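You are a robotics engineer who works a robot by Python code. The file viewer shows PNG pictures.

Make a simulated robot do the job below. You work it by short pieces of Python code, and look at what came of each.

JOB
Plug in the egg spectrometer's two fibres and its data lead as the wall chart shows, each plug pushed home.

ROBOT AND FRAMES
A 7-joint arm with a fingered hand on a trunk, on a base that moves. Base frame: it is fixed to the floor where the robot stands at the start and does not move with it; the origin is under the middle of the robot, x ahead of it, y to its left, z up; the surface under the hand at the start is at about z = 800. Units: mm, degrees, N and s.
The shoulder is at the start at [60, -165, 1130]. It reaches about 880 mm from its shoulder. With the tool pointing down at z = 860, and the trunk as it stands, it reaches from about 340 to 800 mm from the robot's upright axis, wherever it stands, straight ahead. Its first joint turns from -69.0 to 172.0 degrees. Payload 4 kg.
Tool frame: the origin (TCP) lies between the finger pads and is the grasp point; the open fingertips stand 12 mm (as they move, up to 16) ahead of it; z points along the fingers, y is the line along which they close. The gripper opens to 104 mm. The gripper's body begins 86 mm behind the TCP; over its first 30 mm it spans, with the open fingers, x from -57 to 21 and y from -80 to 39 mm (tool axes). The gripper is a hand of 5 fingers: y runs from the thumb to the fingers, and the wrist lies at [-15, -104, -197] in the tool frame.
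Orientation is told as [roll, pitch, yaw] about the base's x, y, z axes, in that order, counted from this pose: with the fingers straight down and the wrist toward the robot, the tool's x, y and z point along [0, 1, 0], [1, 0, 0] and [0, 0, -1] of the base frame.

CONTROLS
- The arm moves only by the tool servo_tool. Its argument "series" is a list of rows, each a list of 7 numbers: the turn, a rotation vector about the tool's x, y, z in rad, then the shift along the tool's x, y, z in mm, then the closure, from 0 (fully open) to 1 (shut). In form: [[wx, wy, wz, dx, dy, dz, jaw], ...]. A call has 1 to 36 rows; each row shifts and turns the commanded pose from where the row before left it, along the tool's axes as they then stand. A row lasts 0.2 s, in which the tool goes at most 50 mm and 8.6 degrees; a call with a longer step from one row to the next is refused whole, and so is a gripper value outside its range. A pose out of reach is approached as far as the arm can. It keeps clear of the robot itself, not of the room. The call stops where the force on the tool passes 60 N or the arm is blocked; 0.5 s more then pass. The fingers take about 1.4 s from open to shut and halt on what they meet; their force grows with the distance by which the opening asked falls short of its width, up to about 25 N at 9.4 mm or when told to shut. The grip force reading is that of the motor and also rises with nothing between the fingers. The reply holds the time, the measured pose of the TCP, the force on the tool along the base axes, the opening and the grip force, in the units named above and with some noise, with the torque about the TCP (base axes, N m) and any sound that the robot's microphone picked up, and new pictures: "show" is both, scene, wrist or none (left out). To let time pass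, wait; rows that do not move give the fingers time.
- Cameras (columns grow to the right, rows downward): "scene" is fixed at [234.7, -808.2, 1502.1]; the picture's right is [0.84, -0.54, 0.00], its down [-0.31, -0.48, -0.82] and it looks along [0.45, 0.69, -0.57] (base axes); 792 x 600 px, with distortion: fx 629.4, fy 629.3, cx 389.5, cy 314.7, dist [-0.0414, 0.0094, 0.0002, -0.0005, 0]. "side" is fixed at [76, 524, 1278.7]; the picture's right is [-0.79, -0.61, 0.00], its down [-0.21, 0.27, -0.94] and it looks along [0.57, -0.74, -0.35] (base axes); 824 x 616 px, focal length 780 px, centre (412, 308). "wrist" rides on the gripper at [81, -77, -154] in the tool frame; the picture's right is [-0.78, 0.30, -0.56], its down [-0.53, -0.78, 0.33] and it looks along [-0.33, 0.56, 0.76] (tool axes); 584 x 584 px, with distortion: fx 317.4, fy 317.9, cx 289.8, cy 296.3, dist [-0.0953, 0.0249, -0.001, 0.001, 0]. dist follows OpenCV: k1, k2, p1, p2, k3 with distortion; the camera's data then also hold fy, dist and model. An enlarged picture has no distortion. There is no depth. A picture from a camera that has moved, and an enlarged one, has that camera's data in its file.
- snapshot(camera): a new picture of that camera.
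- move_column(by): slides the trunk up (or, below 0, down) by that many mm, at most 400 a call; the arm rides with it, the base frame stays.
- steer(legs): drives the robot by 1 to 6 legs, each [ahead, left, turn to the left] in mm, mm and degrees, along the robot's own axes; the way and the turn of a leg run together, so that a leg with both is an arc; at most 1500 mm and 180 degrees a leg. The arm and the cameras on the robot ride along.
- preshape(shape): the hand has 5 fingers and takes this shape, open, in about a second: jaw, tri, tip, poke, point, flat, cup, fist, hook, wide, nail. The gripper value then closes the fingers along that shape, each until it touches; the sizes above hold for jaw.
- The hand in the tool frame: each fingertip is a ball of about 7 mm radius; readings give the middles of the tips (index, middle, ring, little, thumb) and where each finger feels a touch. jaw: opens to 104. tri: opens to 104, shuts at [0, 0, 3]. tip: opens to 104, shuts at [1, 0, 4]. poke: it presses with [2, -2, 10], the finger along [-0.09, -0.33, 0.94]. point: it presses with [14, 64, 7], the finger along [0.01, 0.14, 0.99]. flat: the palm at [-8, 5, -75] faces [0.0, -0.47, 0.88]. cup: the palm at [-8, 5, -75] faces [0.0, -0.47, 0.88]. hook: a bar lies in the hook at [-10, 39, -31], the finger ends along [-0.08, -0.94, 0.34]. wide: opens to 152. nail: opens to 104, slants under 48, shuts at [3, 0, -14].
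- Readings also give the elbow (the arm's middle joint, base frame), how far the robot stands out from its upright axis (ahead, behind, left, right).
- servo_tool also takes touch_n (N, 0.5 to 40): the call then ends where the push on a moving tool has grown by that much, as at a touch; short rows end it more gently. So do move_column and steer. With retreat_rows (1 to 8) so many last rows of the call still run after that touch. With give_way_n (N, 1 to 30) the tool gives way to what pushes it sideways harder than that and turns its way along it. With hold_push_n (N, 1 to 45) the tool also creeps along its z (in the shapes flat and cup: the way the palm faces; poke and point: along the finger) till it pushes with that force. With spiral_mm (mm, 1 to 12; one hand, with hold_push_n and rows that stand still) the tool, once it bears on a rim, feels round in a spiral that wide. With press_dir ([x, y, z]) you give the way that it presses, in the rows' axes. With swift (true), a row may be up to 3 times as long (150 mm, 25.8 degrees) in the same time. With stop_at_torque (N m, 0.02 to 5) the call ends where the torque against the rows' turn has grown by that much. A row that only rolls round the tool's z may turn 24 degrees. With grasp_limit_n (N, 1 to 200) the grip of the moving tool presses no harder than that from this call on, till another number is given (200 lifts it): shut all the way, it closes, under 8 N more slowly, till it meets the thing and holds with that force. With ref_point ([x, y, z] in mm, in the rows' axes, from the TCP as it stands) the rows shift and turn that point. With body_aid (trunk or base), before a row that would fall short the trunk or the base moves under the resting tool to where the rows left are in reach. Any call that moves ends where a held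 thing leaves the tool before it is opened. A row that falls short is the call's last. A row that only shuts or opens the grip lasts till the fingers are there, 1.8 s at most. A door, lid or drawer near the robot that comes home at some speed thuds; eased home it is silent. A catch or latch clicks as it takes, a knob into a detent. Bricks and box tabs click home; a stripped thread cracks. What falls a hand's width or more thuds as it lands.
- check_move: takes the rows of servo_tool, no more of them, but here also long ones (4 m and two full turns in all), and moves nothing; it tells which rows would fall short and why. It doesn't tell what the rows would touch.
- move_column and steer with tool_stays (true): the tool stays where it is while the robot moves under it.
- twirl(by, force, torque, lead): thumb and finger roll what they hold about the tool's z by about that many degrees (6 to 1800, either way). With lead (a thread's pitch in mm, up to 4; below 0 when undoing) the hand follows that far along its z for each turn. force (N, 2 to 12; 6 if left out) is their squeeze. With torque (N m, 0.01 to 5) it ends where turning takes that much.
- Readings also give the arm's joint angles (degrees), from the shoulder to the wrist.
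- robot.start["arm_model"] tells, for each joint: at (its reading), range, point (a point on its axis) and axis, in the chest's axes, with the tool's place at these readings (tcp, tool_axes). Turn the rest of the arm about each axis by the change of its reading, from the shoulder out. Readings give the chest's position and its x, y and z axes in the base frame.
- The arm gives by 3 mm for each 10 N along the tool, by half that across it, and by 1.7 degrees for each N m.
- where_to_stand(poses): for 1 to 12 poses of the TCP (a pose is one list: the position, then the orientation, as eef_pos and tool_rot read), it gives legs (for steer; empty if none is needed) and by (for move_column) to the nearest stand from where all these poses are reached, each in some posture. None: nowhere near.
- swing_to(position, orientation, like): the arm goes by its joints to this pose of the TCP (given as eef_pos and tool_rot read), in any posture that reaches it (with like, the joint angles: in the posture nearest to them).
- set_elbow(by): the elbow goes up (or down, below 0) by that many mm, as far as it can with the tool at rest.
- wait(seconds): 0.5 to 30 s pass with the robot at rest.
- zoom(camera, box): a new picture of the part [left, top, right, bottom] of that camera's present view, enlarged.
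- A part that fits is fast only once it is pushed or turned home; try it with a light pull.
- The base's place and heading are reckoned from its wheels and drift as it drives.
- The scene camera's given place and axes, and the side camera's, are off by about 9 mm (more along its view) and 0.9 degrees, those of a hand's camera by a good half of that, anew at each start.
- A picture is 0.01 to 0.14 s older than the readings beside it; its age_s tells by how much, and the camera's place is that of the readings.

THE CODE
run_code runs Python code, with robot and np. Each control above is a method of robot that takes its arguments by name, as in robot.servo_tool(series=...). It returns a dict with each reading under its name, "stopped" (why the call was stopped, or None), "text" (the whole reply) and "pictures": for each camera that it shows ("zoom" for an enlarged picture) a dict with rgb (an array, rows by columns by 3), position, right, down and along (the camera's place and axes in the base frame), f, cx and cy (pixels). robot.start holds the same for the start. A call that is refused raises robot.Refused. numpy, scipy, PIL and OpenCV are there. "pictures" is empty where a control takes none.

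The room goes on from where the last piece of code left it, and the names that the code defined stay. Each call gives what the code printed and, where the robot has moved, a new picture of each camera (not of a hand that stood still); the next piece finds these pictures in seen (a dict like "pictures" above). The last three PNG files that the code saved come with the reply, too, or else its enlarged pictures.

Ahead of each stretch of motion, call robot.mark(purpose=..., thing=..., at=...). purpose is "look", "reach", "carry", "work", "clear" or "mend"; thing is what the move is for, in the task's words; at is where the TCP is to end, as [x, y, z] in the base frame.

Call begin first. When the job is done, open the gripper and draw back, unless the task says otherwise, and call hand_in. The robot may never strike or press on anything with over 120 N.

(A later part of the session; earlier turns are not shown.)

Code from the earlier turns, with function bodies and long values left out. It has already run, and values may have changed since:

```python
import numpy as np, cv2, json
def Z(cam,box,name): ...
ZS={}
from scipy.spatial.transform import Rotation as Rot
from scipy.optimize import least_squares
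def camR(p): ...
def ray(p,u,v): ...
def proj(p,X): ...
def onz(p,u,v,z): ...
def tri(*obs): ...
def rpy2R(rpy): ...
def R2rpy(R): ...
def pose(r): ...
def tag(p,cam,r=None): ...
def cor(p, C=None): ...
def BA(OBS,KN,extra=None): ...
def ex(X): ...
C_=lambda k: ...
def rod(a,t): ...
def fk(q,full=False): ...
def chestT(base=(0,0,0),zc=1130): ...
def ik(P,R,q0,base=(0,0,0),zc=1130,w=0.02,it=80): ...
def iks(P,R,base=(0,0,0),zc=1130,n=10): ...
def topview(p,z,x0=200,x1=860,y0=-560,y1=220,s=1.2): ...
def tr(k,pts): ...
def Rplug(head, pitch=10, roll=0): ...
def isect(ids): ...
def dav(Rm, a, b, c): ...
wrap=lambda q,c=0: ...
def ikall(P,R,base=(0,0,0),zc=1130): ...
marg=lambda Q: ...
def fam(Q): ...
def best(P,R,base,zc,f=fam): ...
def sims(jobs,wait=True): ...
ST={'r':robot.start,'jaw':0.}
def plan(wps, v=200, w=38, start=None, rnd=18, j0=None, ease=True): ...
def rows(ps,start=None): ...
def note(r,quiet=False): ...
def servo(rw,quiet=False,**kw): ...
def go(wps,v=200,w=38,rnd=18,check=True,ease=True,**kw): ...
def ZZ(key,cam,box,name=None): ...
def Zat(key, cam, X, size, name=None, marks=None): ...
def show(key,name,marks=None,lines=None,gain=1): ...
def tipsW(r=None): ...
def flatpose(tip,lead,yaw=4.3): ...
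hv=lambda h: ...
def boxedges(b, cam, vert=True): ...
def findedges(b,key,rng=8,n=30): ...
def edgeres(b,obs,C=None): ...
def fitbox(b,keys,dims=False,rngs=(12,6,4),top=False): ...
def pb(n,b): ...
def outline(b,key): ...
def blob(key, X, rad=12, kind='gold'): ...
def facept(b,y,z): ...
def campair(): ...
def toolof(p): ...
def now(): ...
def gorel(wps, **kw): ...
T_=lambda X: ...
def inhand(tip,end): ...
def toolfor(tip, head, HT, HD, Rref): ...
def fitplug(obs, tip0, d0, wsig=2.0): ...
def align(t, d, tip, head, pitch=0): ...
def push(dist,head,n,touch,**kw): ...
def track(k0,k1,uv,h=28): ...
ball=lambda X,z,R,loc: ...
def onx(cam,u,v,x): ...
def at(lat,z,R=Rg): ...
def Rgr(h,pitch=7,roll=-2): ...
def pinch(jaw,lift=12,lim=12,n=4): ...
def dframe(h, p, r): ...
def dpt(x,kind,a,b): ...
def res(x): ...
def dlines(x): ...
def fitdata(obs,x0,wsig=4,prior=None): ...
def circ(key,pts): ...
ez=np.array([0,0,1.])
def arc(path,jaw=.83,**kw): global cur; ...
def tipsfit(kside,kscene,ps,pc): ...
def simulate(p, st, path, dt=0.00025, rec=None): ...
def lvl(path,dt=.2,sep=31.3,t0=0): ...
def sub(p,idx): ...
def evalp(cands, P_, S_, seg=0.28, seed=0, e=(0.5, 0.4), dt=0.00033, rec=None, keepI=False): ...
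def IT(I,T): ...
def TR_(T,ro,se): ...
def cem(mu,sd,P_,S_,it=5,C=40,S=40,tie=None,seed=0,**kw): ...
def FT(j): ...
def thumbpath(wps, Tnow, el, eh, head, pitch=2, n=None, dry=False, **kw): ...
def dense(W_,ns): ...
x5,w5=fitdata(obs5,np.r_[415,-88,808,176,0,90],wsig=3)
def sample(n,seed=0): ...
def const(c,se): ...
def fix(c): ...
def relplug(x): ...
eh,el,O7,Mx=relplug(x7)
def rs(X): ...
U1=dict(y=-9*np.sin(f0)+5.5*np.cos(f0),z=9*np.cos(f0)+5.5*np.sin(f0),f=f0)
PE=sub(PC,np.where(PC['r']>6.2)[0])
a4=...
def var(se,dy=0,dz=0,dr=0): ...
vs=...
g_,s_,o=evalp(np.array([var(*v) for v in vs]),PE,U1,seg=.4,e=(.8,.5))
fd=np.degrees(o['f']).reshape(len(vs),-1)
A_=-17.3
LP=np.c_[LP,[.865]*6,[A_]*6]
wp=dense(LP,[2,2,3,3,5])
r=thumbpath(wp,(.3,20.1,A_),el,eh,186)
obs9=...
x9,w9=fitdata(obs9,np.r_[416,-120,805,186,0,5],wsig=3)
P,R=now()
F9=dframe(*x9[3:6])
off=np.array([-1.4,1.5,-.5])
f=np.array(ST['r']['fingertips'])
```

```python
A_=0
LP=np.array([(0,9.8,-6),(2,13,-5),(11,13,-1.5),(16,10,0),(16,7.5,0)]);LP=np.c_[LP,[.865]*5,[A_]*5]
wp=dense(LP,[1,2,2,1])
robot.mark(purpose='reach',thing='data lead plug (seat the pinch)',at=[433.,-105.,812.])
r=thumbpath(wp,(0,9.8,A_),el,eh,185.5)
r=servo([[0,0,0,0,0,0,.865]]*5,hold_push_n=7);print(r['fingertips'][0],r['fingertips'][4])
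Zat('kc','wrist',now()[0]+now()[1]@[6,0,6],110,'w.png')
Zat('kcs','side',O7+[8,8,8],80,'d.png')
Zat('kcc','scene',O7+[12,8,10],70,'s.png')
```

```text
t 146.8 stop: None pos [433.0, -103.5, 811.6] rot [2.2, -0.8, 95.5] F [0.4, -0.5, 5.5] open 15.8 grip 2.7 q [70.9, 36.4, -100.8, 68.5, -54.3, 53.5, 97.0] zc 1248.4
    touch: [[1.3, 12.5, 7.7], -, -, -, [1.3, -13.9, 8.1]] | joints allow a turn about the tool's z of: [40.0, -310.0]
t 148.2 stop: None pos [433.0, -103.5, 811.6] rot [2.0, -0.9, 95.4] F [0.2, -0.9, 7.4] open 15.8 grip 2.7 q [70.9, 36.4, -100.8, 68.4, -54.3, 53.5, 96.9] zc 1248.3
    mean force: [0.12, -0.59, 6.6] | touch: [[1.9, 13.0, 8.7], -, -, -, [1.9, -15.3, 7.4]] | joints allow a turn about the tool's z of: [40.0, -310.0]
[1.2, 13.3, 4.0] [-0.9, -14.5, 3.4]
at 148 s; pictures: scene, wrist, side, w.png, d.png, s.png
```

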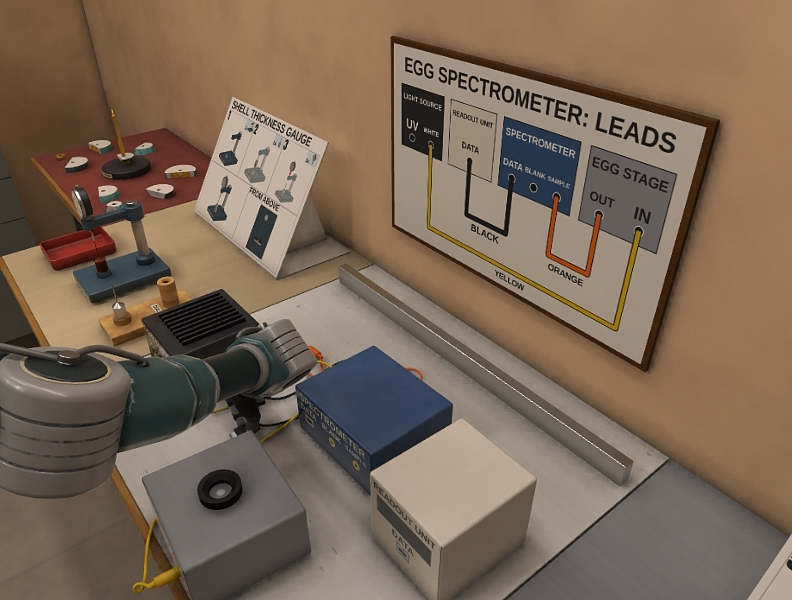

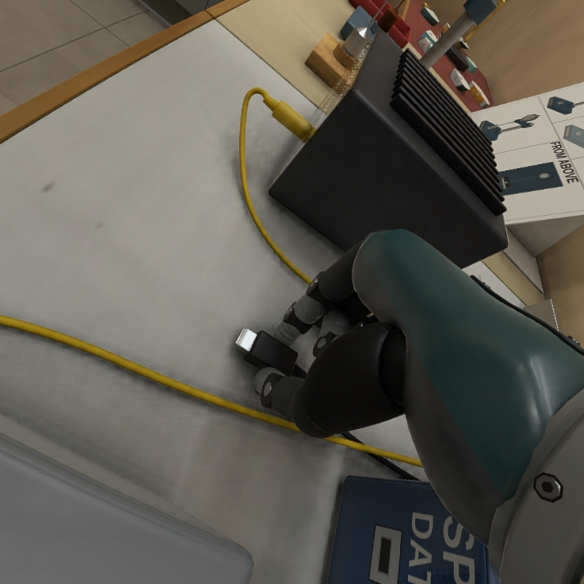

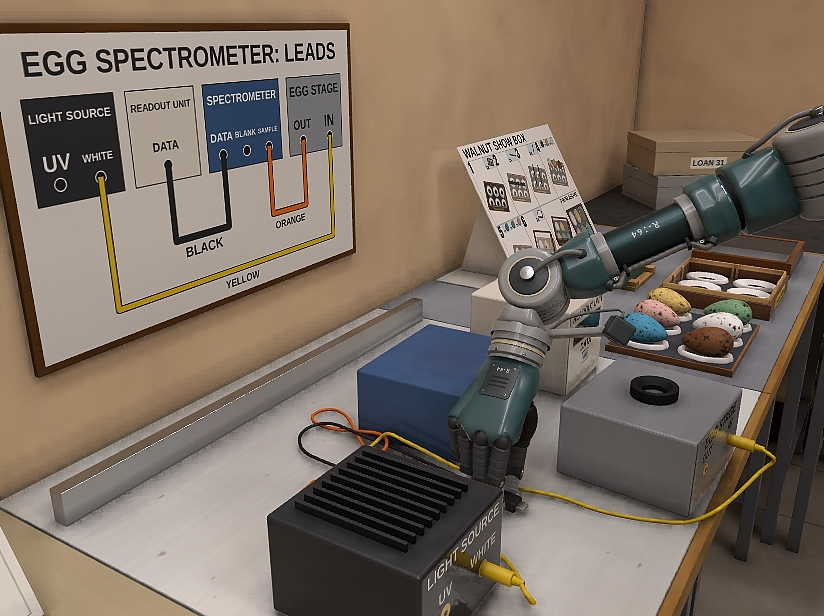

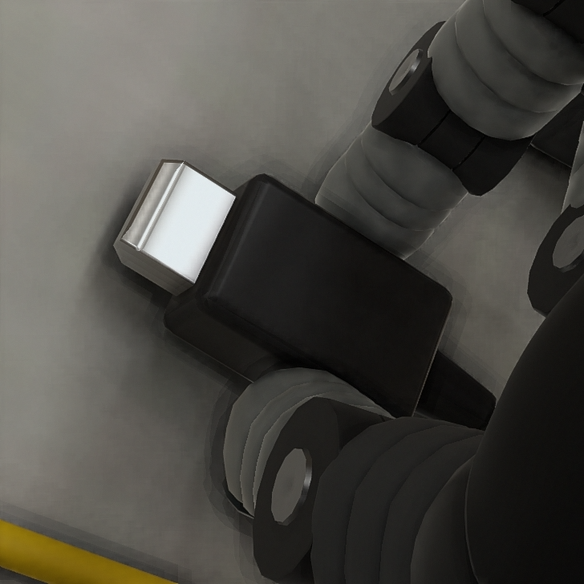

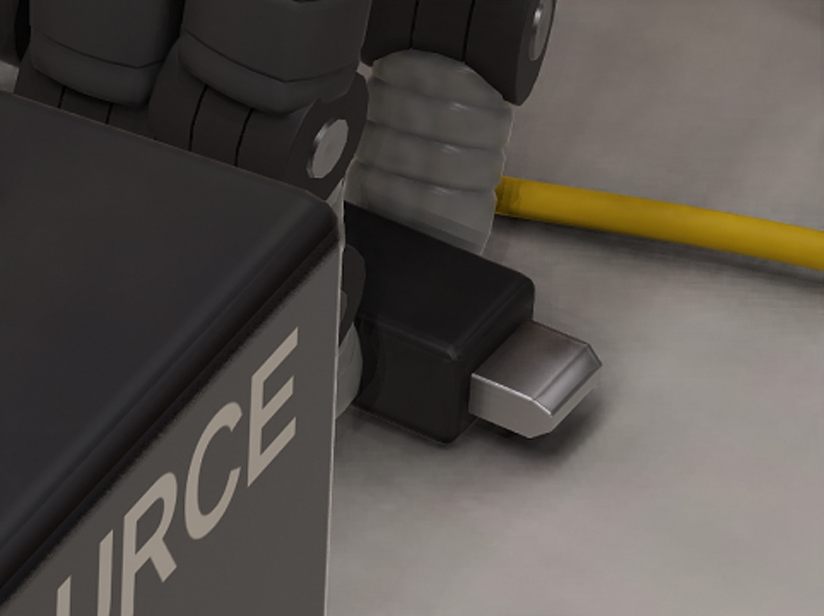

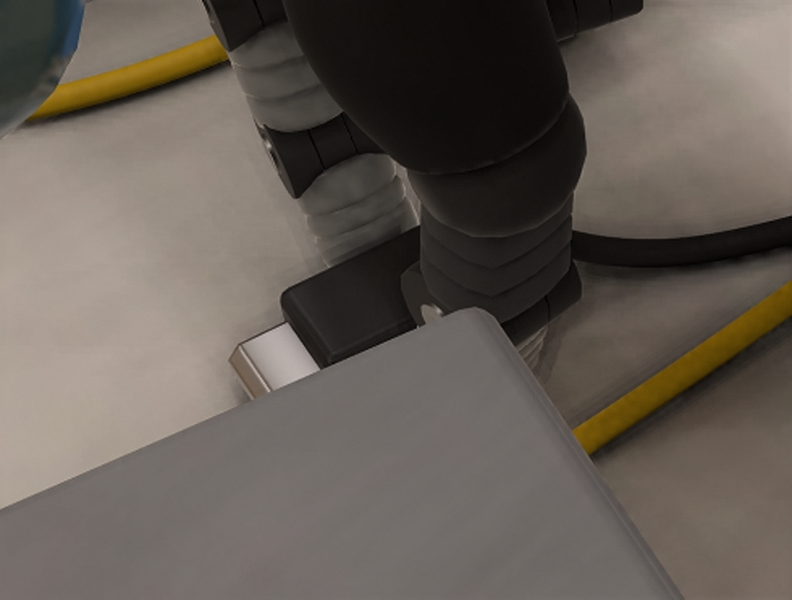

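```python
r=servo([[0,0,0,0,0,0,1.]]*3,hold_push_n=5,grasp_limit_n=12);print(r['fingertips'][0],r['fingertips'][4])
if r['opening']>10:
    P,R=now();robot.mark(purpose='carry',thing='data lead plug',at=[float(x) for x in P+[0,0,36]])
    zl=R.T@ez;r=servo([[0,0,0,*(zl*d),1.] for d in (4,8,12,12)]);print(r['fingertips'][0],r['fingertips'][4])
P,R=now();c_=P+R@[8,0,6]
Zat('kd','wrist',c_,110,'w.png')
Zat('kds','side',c_,80,'d.png')
Zat('kdc','scene',c_,70,'s.png')
```

```text
t 149.3 stop: None pos [433.2, -103.5, 811.2] rot [2.1, -0.8, 95.4] F [0.4, -1.8, 5.4] open 15.9 grip 12.5 q [70.9, 36.4, -100.8, 68.4, -54.3, 53.5, 97.0] zc 1248.3
    mean force: [0.22, 0.24, 4.4] | touch: [[0.5, 10.1, 4.0], -, -, -, [1.3, -11.1, 5.2]] | joints allow a turn about the tool's z of: [40.0, -310.0]
[1.5, 13.5, 3.6] [0.2, -14.0, 2.7]
t 150.4 stop: None pos [431.7, -103.7, 845.2] rot [2.1, -0.7, 95.5] F [0.4, -0.3, -0.5] open 15.2 grip 12.4 q [74.5, 38.6, -100.9, 73.0, -55.0, 54.7, 100.7] zc 1248.2
    touch: [[1.5, 8.6, 3.7], -, -, -, [0.0, -7.7, 2.8]] | joints allow a turn about the tool's z of: [40.0, -300.0]
[1.8, 14.7, 4.5] [-0.3, -13.0, 1.6]
at 150 s; pictures: scene, wrist, side, w.png, d.png, s.png
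```

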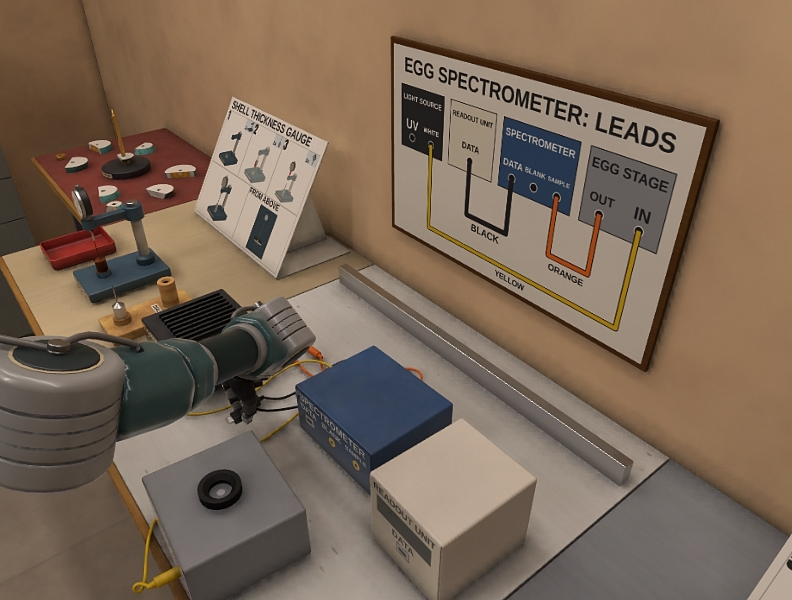

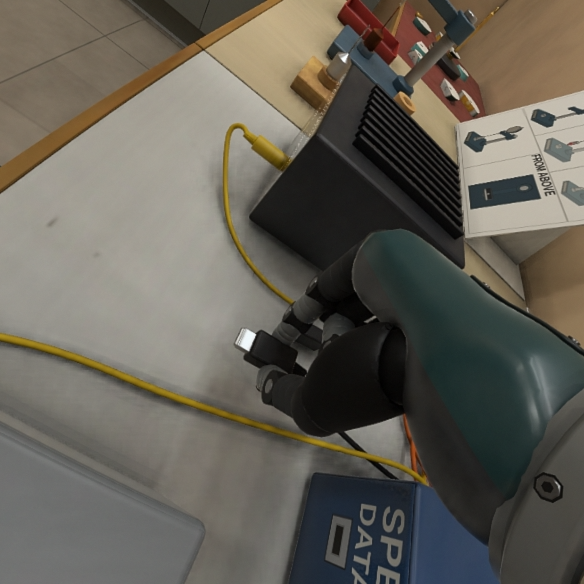

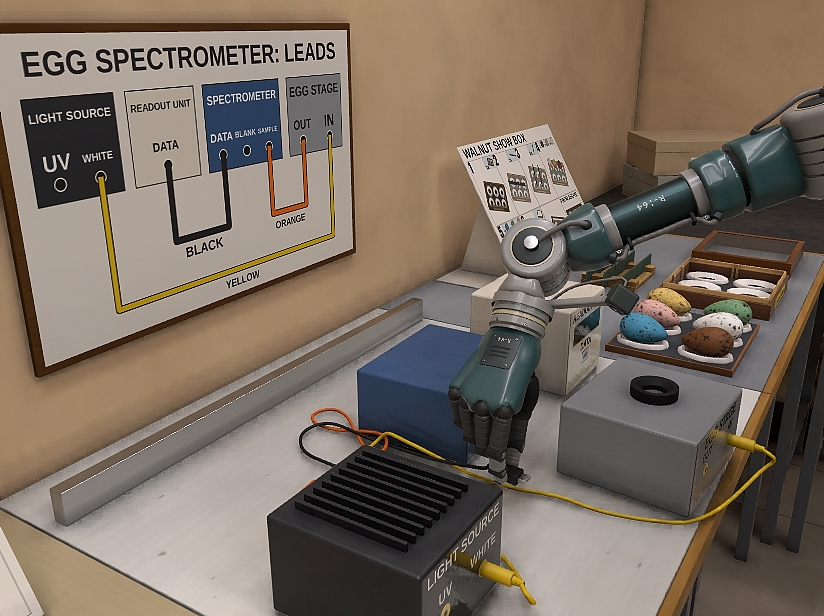

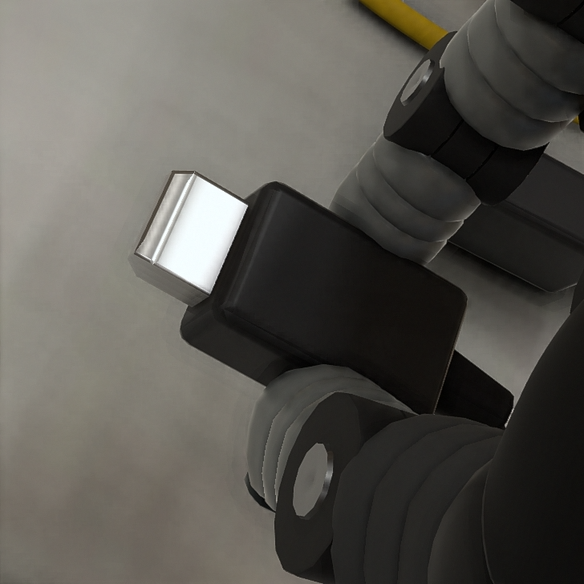

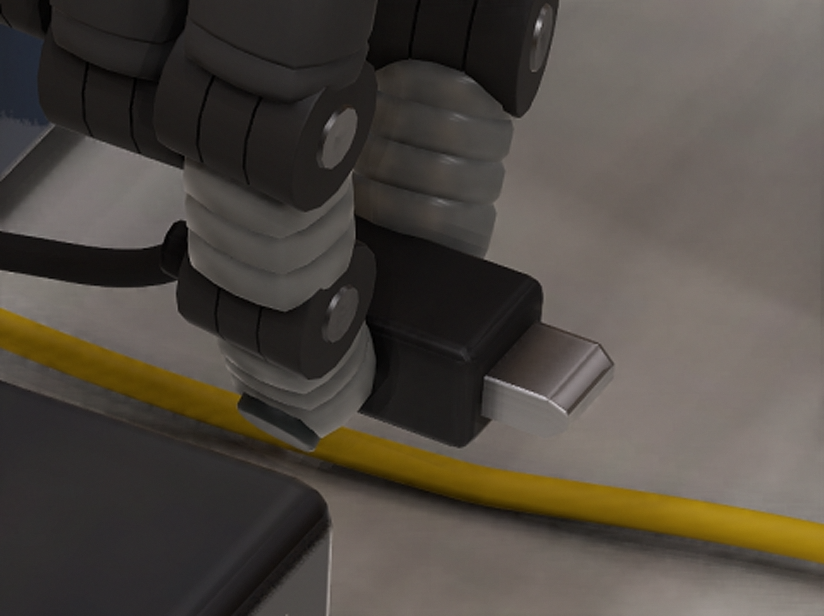

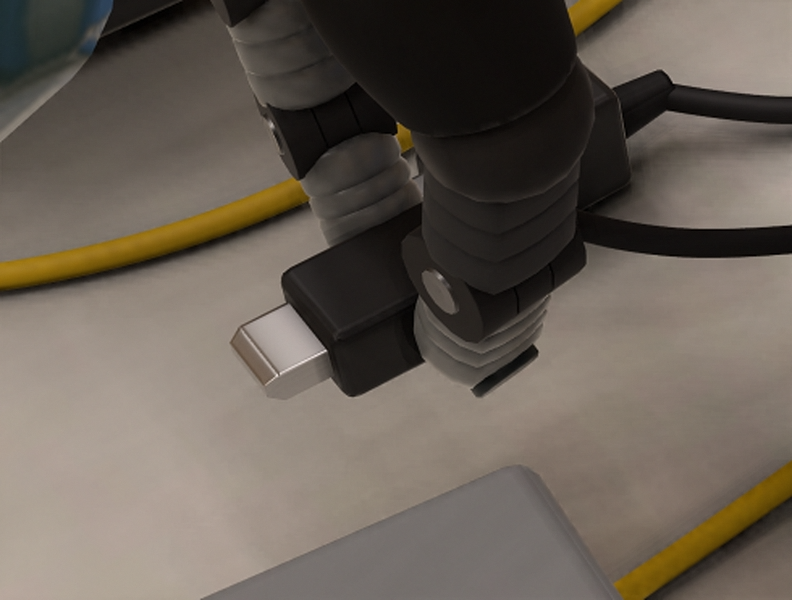

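```python
obsA=[('kds','s0',-1,1,485,376),('kds','s0',-1,-1,482,416),('kds','s1',-1,1,549,398),('kds','s1',1,1,599,344),('kds','s0',1,1,541,322),
('kdc','s0',-1,1,288,301),('kdc','s0',1,1,327,350),('kdc','s0',1,-1,333,376),('kdc','s1',-1,1,240,327),('kdc','s1',1,1,279,373),('kdc','s1',1,-1,286,400),
('kd','s0',1,1,210,293),('kd','s0',-1,1,248,207),('kd','s1',1,1,153,263),('kd','s1',-1,1,194,173),('kd','s0',1,-1,192,308),('kd','s1',1,-1,138,278),
('kd','b0',-1,1,272,177),('kd','b0',1,1,221,306),('kd','b1',-1,1,471,293),('kds','b0',-1,1,471,359),('kds','b0',1,1,545,280),('kds','b0',-1,-1,466,451),('kdc','b0',-1,1,278,272),('kdc','b0',1,1,335,341),('kdc','b0',1,-1,349,401)]
xA,wA=fitdata(obsA,np.r_[416,-105,838,184,0,0],wsig=3)
P,R=now();FA=dframe(*xA[3:6]);print('shoulder in tool (wrist)',R.T@(xA[:3]+wA-P),'(fixed)',R.T@(xA[:3]-P),'axes in tool',(R.T@FA).round(3),R2rpy(R))
HF=R.T@FA;HS=R.T@(xA[:3]-P);HSW=R.T@(xA[:3]+wA-P)
SD=np.array([507.9,-172.2,841.2])
Zat('hs','side',P+[10,0,50],200,'d.png')
Zat('sdw','wrist',SD,130,'w.png')
Zat('sdc','scene',SD,60,'s.png')
```

```text
shoulder [ 413.74 -102.69  839.05] head,pitch,roll [184.28  -1.39   1.81] +- [0.07 0.11 0.09 0.43 0.81 0.75] wrist shift [ 1.86 -3.37  0.78] rms 0.94 max 2.8
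shoulder in tool (wrist) [18.15 -0.97  6.34] (fixed) [19.64  2.55  7.22] axes in tool [[ 1.    0.03  0.06]
 [ 0.02 -1.    0.04]
 [ 0.06 -0.04 -1.  ]] [ 2.23 -0.74 95.57]
at 150 s; pictures: d.png, w.png, s.png
```

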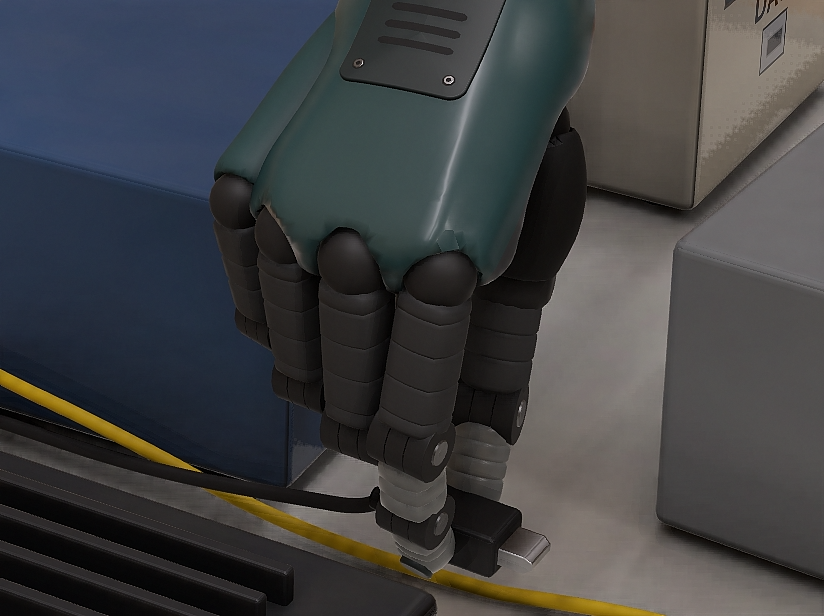

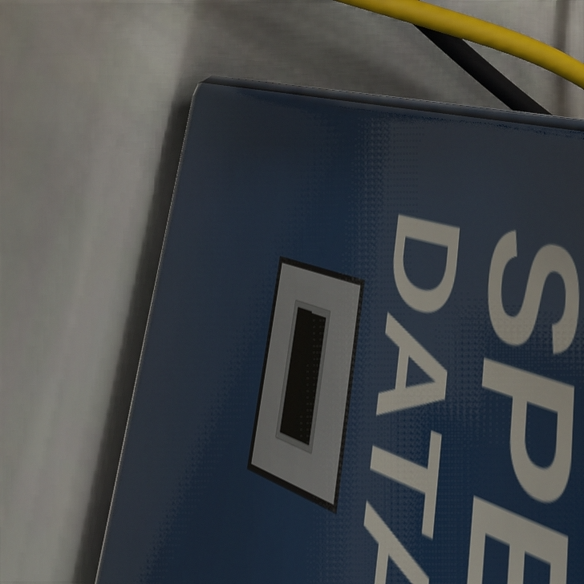

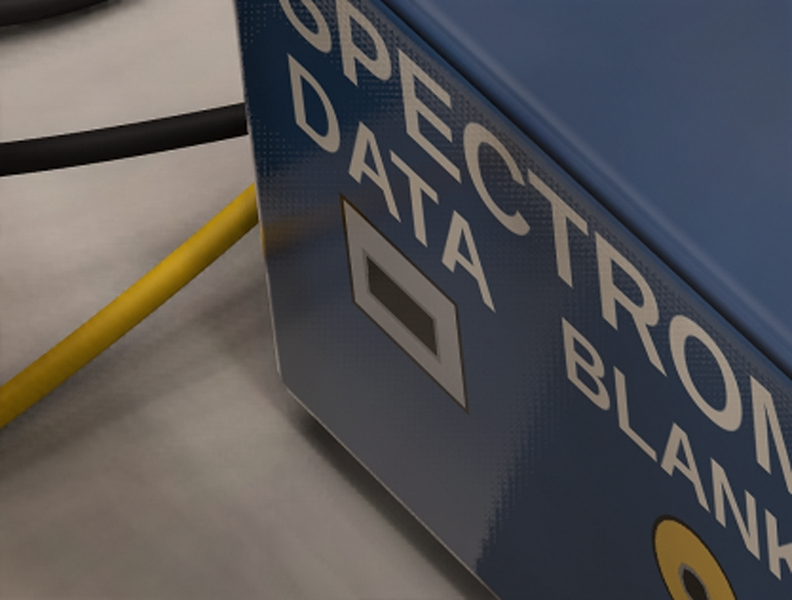

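```python
def onplane(cam,u,v,p0,n):
    d=ray(cam,u,v);d=d[1] if isinstance(d,tuple) else d;o=np.array(cam['position']);return o+d*((p0-o)@n)/(d@n)
nS=hv(6.8);lS=np.cross(ez,nS)
for key,pts,sh in (('sdc',[(365,254),(433,316),(438,359),(370,295)],0),('sdw',[(298,307),(326,316),(309,446),(280,434)],wA)):
    q=np.array([onplane(cor(ZS[key]),u,v,SD+sh,nS)-sh-SD for u,v in pts]);print(key,(q@np.array([lS,ez]).T).round(1).tolist(),q.mean(0)@np.array([lS,ez]).T)
P,R=now();o_=np.array([-1.4,1.5,-.5])
for nm,uv,yy in (('little pip rear',(234,318),22),('little pip bottom',(255,345),22),('little mcp',(211,205),25),('ring pip bottom',(290,403),28),('ring rear',(272,380),28),('thumb ip',(529,400),-27),('thumb mcp',(555,285),-38),('thenar',(586,170),-42),('index pip',(456,440),32),('index prox',(471,320),32),('palm',(510,270),25)):
    print(nm,R.T@(onplane(cor(ZS['hs']),*uv,P+o_+R[:,1]*yy,R[:,1])-P-o_))
def toolD(tip,head,pitch=0,roll=0):
    # tool pose for the held data plug with its shell tip at 'tip'
    F=dframe(head,pitch,roll);Rt=F@HF.T;return np.array(tip)-F[:,0]*10-Rt@HSm,Rt
HSm=np.array([18.2,0,6.5])
Pg,Rg=toolD(SD-16*nS,6.8);print(Pg,R2rpy(Rg))
Rm=lambda h:Rot.from_rotvec(ez*np.radians(h-6.8)).as_matrix()@Rg
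wps=[(np.array([432,-92,852.]),Rm(230)),(np.array([435,-90,853.]),Rm(290)),(np.array([448,-112,851.]),Rm(345)),(Pg+25*lS,Rg),(Pg,Rg)]
st=now();rw=rows(plan(wps,150,40,start=st),start=st);print(len(rw),robot.check_move(series=rw)['text'])
```

```text
sdc [[7.5, 2.1], [-6.1, 2.7], [-6.2, -3.9], [7.5, -4.2]] [ 0.66 -0.82]
sdw [[5.5, -1.4], [5.5, 4.4], [-8.1, 4.5], [-8.2, -1.2]] [-1.32  1.6 ]
little pip rear [-48.26  22.   -50.08]
little pip bottom [-42.3   22.   -43.96]
little mcp [-52.73  25.   -81.54]
ring pip bottom [-29.21  28.   -33.78]
ring rear [-34.26  28.   -38.91]
thumb ip [ 11.29 -27.   -19.32]
thumb mcp [ 13.15 -38.   -47.82]
thenar [ 19.25 -42.   -79.88]
index pip [ 18.1   32.   -37.84]
index prox [ 21.64  32.   -70.68]
palm [ 28.35  25.   -82.3 ]
[ 463.66 -177.65  846.55] [  3.58  -2.58 -81.93]
25 every row is in reach
fingertips at the last pose, as now bent (base frame): [[466.0, -192.0, 843.0], [450.0, -175.0, 903.0], [432.0, -175.0, 909.0], [420.0, -175.0, 913.0], [461.0, -166.0, 844.0]]
at 150 s; pictures: scene, wrist, side
```

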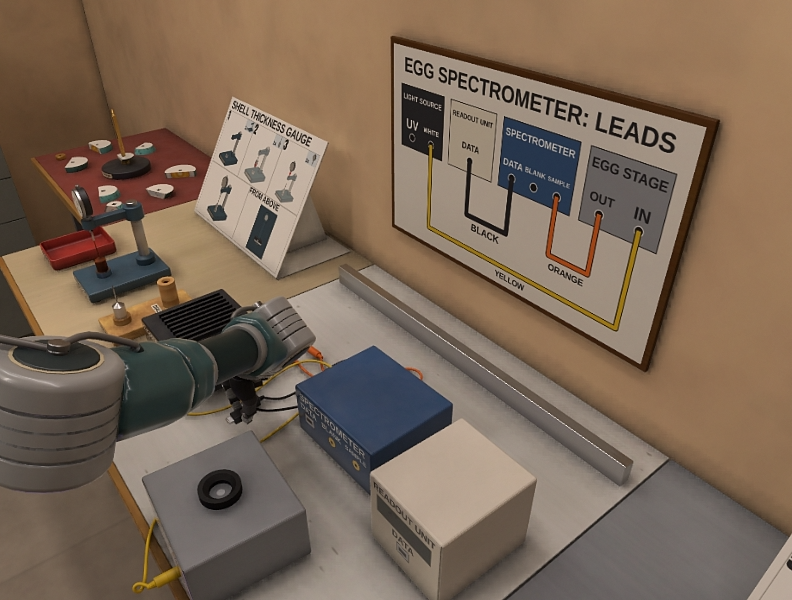

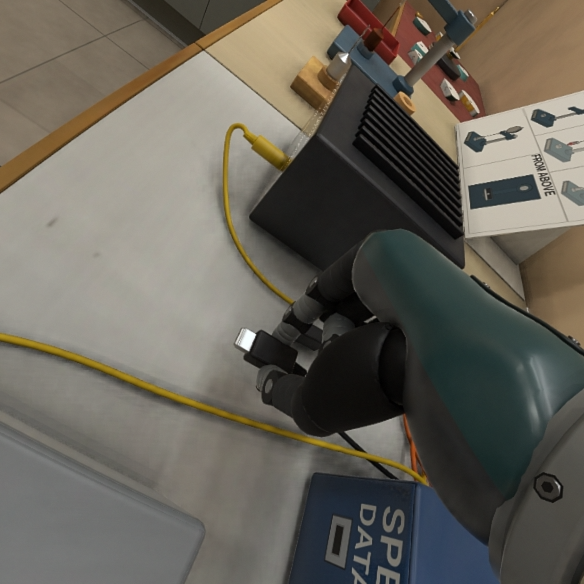

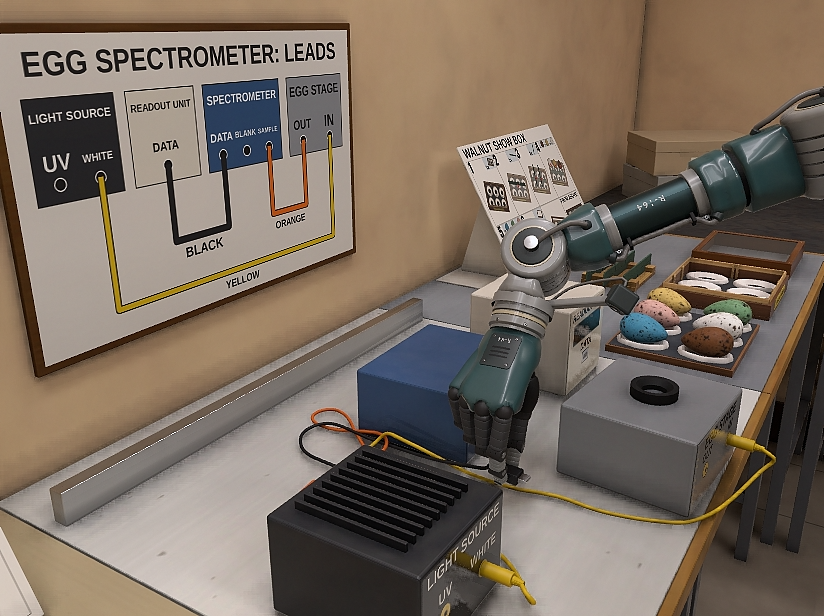

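```python
Pg,Rg=toolD(SD-12*nS+[5,0,.5],6.8)
wps=[(np.array([432,-92,852.]),Rm(230)),(np.array([437,-90,853.]),Rm(290)),(np.array([455,-112,851.]),Rm(348)),(Pg+28*lS,Rg),(Pg,Rg)]
robot.mark(purpose='carry',thing='data lead plug to the spectrometer DATA socket',at=[float(x) for x in Pg])
r=gorel(wps,v=110,w=40,check=True);print(r['fingertips'][0],r['fingertips'][4])
P,R=now();c_=SD-14*nS
Zat('ke','wrist',c_+[4,0,0],130,'w.png')
Zat('kes','side',c_,90,'d.png')
Zat('kec','scene',c_,66,'s.png')
```

```text
t 156.0 stop: None pos [471.1, -179.1, 846.5] rot [3.5, -2.5, -81.8] F [0.2, 0.8, -0.6] open 14.8 grip 12.1 q [89.5, 21.2, -127.3, 81.2, -110.9, 84.1, -28.7] zc 1247.1
    touch: [[1.3, 9.9, 4.0], -, -, -, [0.8, -8.1, 2.7]] | joints allow a turn about the tool's z of: [220.0, -120.0]
[1.8, 14.7, 4.5] [1.5, -12.7, 2.4]
at 156 s; pictures: scene, wrist, side, w.png, d.png, s.png
```

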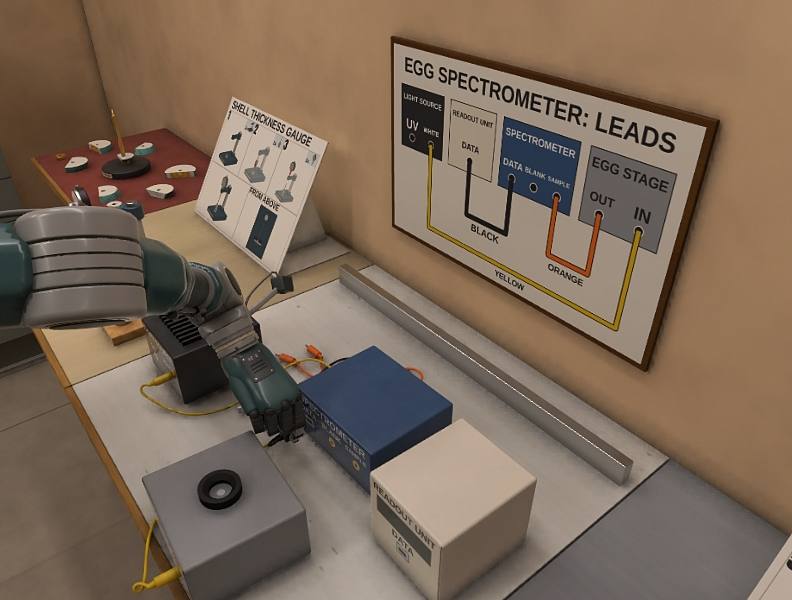

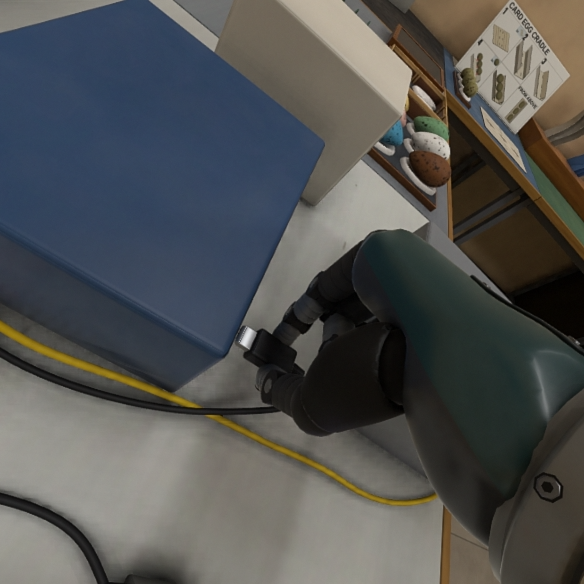

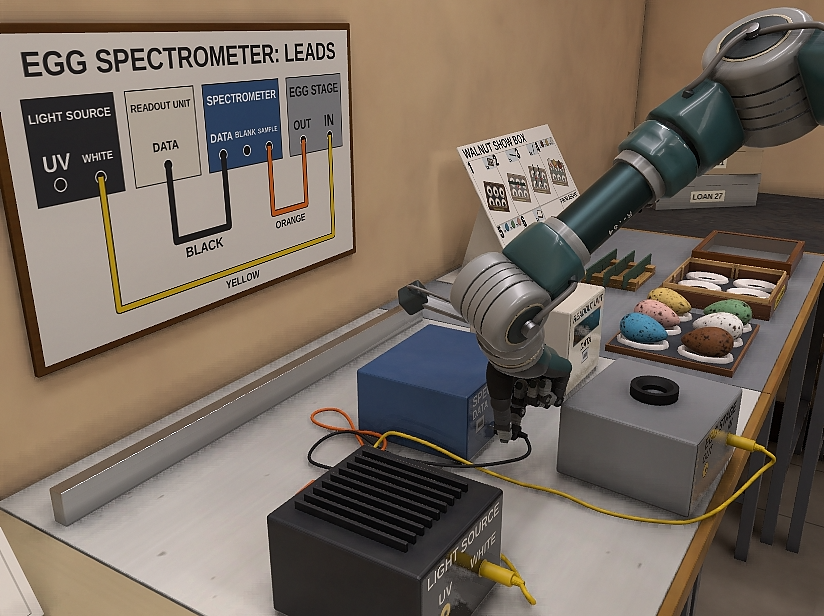

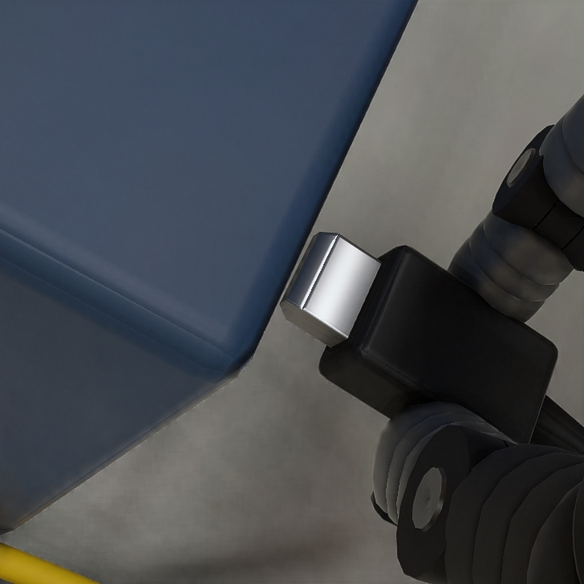

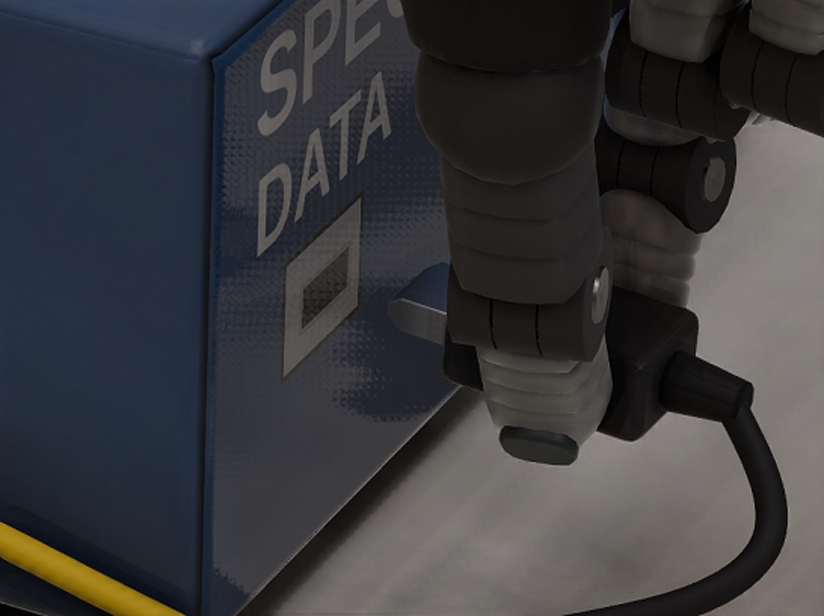

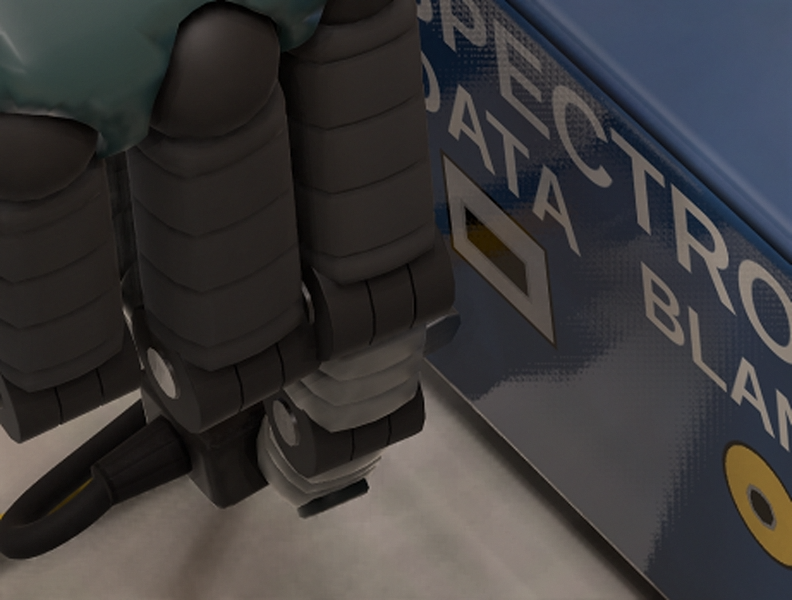

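```python
Zat('kes2','side',SD-20*nS+[0,0,-1],62);show('kes2','d.png',gain=2.4)
Zat('kec2','scene',SD-22*nS+[0,0,0],50);show('kec2','s.png',gain=2.4)
P,R=now();Zat('ke2','wrist',P+R@[14,0,6],100);show('ke2','w.png',gain=1.8)
```

```text
at 156 s; pictures: d.png, s.png, w.png
```

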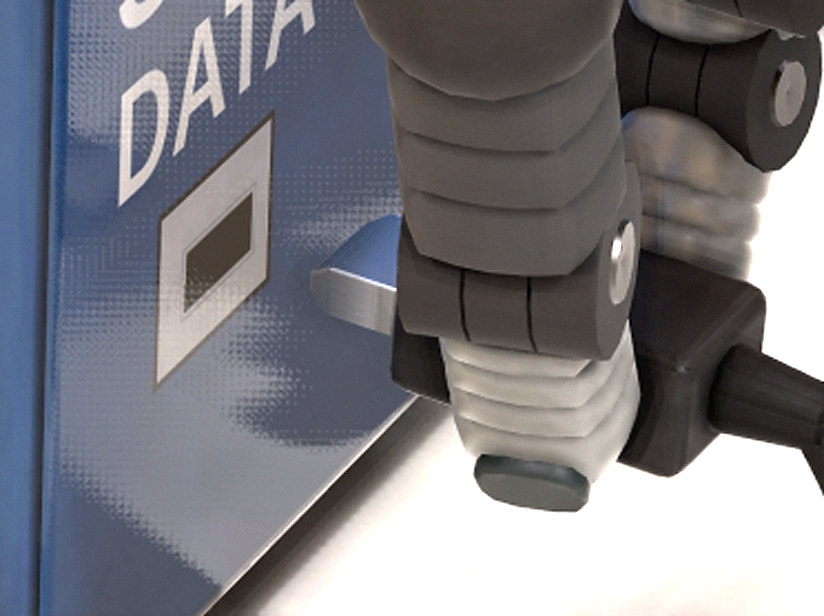

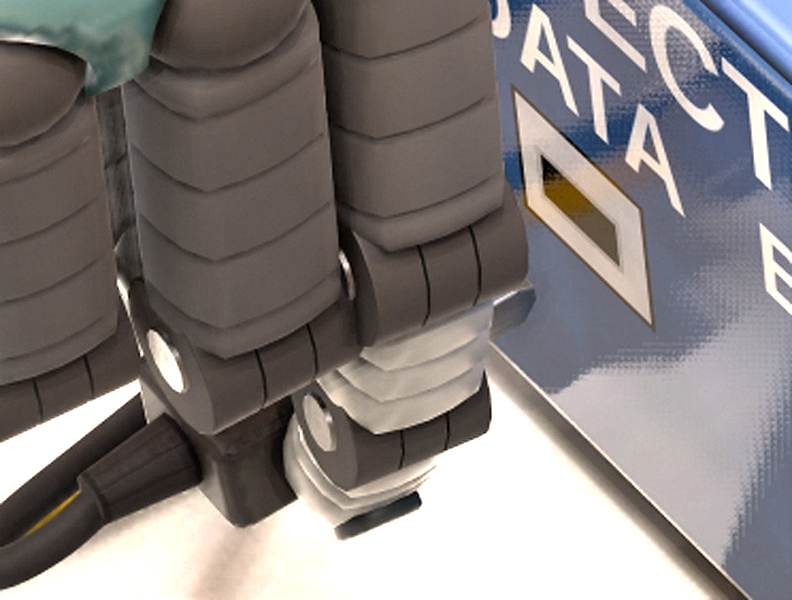

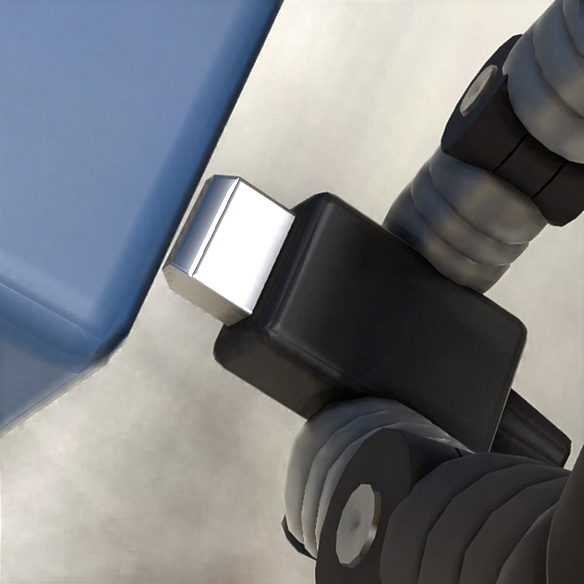

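```python
def slotfit(ob,c0,h0):
    def pt(x,kind,a,b):
        w_,h_=(x[4],x[5]) if kind=='s' else (x[6],x[7]);return x[:3]+np.cross(ez,hv(x[3]))*a*w_/2+ez*b*h_/2
    s=least_squares(lambda x:np.r_[np.concatenate([proj(cor(ZS[k]),pt(x,kd,a,b))[0]-[u,v] for k,kd,a,b,u,v in ob])/2],np.r_[c0,h0,13.5,5.5,24,17])
    print('slot',s.x.round(2),'rms %.2f'%np.sqrt((s.fun**2).mean()),s.fun.round(1));return s.x
ob=[('kes2','s',1,1,187,259),('kes2','s',-1,1,252,192),('kes2','s',-1,-1,250,248),('kes2','s',1,-1,185,315),('kec2','s',1,1,540,152),('kec2','s',-1,1,616,224),('kec2','s',-1,-1,620,268),('kec2','s',1,-1,545,198),
('kes2','f',1,1,160,214),('kes2','f',-1,1,275,108),('kes2','f',-1,-1,269,281),('kes2','f',1,-1,154,393),('kec2','f',1,1,511,84),('kec2','f',-1,1,644,208),('kec2','f',-1,-1,655,332),('kec2','f',1,-1,526,208)]
SL=slotfit(ob,SD,6.8)
F5=dframe(*x5[3:6]);Lr=least_squares(lambda l:proj(cor(ZS['k7c']),x5[:3]-l[0]*F5[:,0])[0]-[620,307],[38]);print('relief end',Lr.x,Lr.fun)
_dpt=dpt
def dpt(x,kind,a,b):
    if kind=='sr': return x[:3]-dframe(*x[3:6])[:,0]*Lr.x[0]
    return _dpt(x,kind,a,b)
obsB=[('kes2','s1',1,1,333,267),('kes2','s1',1,-1,329,314),('kes2','s1',-1,1,392,214),('kes2','b0',1,-1,389,386),('kes2','b1',1,1,686,366),('kes2','b1',-1,1,767,287),('kes2','b1',1,-1,674,481),
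('kec2','s1',-1,1,515,299),('kec2','s1',-1,-1,520,326),('kec2','b1',-1,1,222,458),('kec2','b1',-1,-1,237,531),('kec2','sr',0,0,92,498),('kes','sr',0,0,744,400),
('ke2','s0',1,1,253,313),('ke2','s0',-1,1,295,217),('ke2','s1',1,1,191,276),('ke2','s1',-1,1,237,178),('ke2','s0',1,-1,230,325),('ke2','s1',1,-1,170,290),('ke2','b0',-1,1,327,188),('ke2','b0',1,1,268,333),('ke2','b1',-1,1,530,325)]
xB,wB=fitdata(obsB,np.r_[486,-175,841,6.8,0,0],wsig=6)
FB=dframe(*xB[3:6]);tipB=xB[:3]+10*FB[:,0];print('tip - slot (along, left, up)',np.array([nS,lS,ez])@(tipB-SL[:3]))
show('kes2','d.png',lines=dlines(xB),gain=2);show('kec2','s.png',lines=dlines(xB),gain=2);show('ke2','w.png',lines=[l+wB for l in dlines(xB)],gain=1.8)
```

```text
slot [ 507.73 -172.34  841.21    7.11   13.48    5.79   23.22   17.39] rms 1.07 [-1.3 -2.7 -0.7 -0.8 -0.6  0.2 -1.1 -1.4  0.8  0.2  0.9  0.3  1.1 -0.9  0.6 -2.   1.   1.9  0.5  0.8  0.6  1.2  1.4  0.7 -0.8  0.3 -1.4  0.4 -0.3
  1.2 -1.   0.8]
relief end [38.33] [-0.39 -0.93]
shoulder [ 488.11 -176.97  841.97] head,pitch,roll [5.08 2.17 1.79] +- [0.08 0.12 0.09 0.24 0.23 0.71] wrist shift [2.71 1.13 1.46] rms 0.94 max 2.8
tip - slot (along, left, up) [-10.04  -2.57   1.14]
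at 156 s; pictures: d.png, s.png, w.png
```

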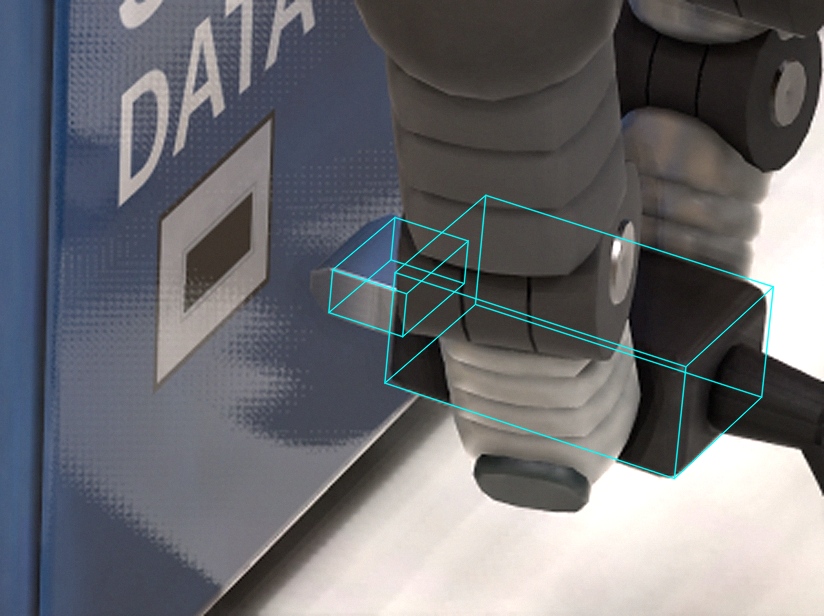

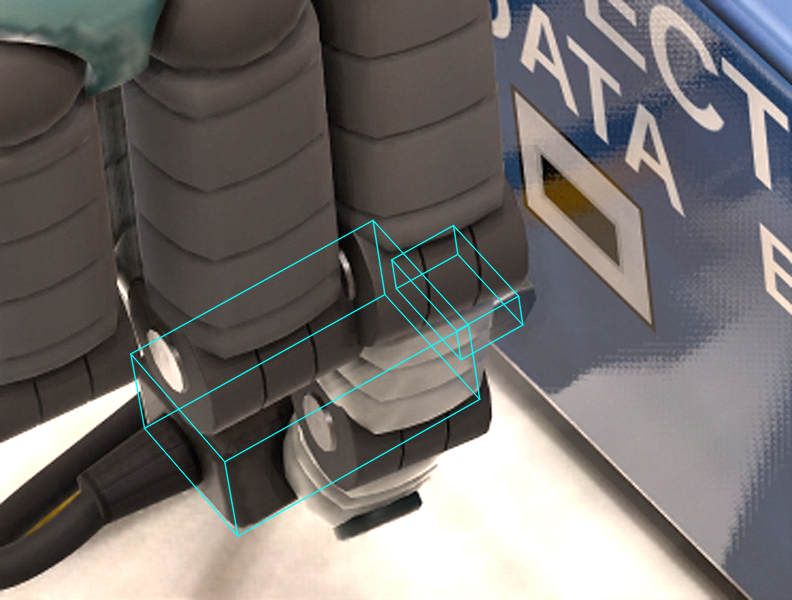

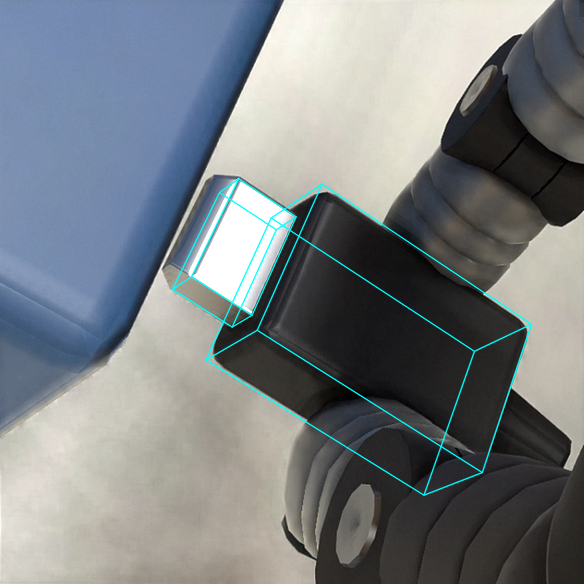

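```python
P,R=now();offB=xB[:3]-(P+R@HSm);print('camera - reading',offB)
for yy in (34,38,42):
    q=onplane(cor(ZS['kec2']),527,280,P+offB+R[:,1]*yy,R[:,1]);q2=onplane(cor(ZS['kec2']),500,120,P+offB+R[:,1]*(yy-6),R[:,1]);print(yy,R.T@(q-P-offB),(q-xB[:3])@nS,q[2],'|',(q2-xB[:3])@nS,q2[2])
def alignD(x,tip,head,pitch=0,roll=0,off=0):
    P,R=now();F=dframe(*x[3:6]);D=dframe(head,pitch,roll)@F.T;t=x[:3]+10*F[:,0]
    return np.array(tip)+D@(P+off-t)-off,D@R
SDc=SL[:3].copy()
Pa,Ra=alignD(xB,SDc-2.5*nS,6.5,1.2,.3,offB);print(Pa-P,R2rpy(Ra))
robot.mark(purpose='carry',thing='data lead plug to the spectrometer DATA socket',at=[float(x) for x in Pa])
r=gorel([(Pa,Ra)],v=14)
Zat('kfs','side',SD-20*nS+[0,0,-1],62);show('kfs','d.png',gain=2.4)
Zat('kfc','scene',SD-22*nS+[0,0,0],50);show('kfc','s.png',gain=2.4)
P,R=now();Zat('kf','wrist',P+R@[14,0,6],100);show('kf','w.png',gain=1.8)
```

```text
camera - reading [-2.17 -0.18  0.74]
34 [ 12.91  34.   -25.52] -6.568405832664831 875.0647967253456 | -3.7331697590145927 889.1221403272203
38 [ 10.95  38.   -29.8 ] -8.718269224842658 879.3847983053078 | -5.880381244083676 893.3023347618357
42 [  8.98  42.   -34.08] -10.868132617020583 883.7047998852702 | -8.027592729152788 897.4825291964511
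[ 7.34  2.91 -0.64] [  2.54  -3.96 -80.52]
t 157.2 stop: None pos [478.4, -175.9, 845.9] rot [2.7, -4.0, -80.6] F [1.0, -0.2, 0.4] open 14.8 grip 11.3 q [88.9, 19.1, -127.6, 78.2, -110.8, 84.6, -31.2] zc 1247.1
    touch: [[0.8, 10.1, 3.6], -, -, -, [0.3, -7.7, 3.1]] | joints allow a turn about the tool's z of: [220.0, -110.0]
at 157 s; pictures: scene, wrist, side, d.png, s.png, w.png
```

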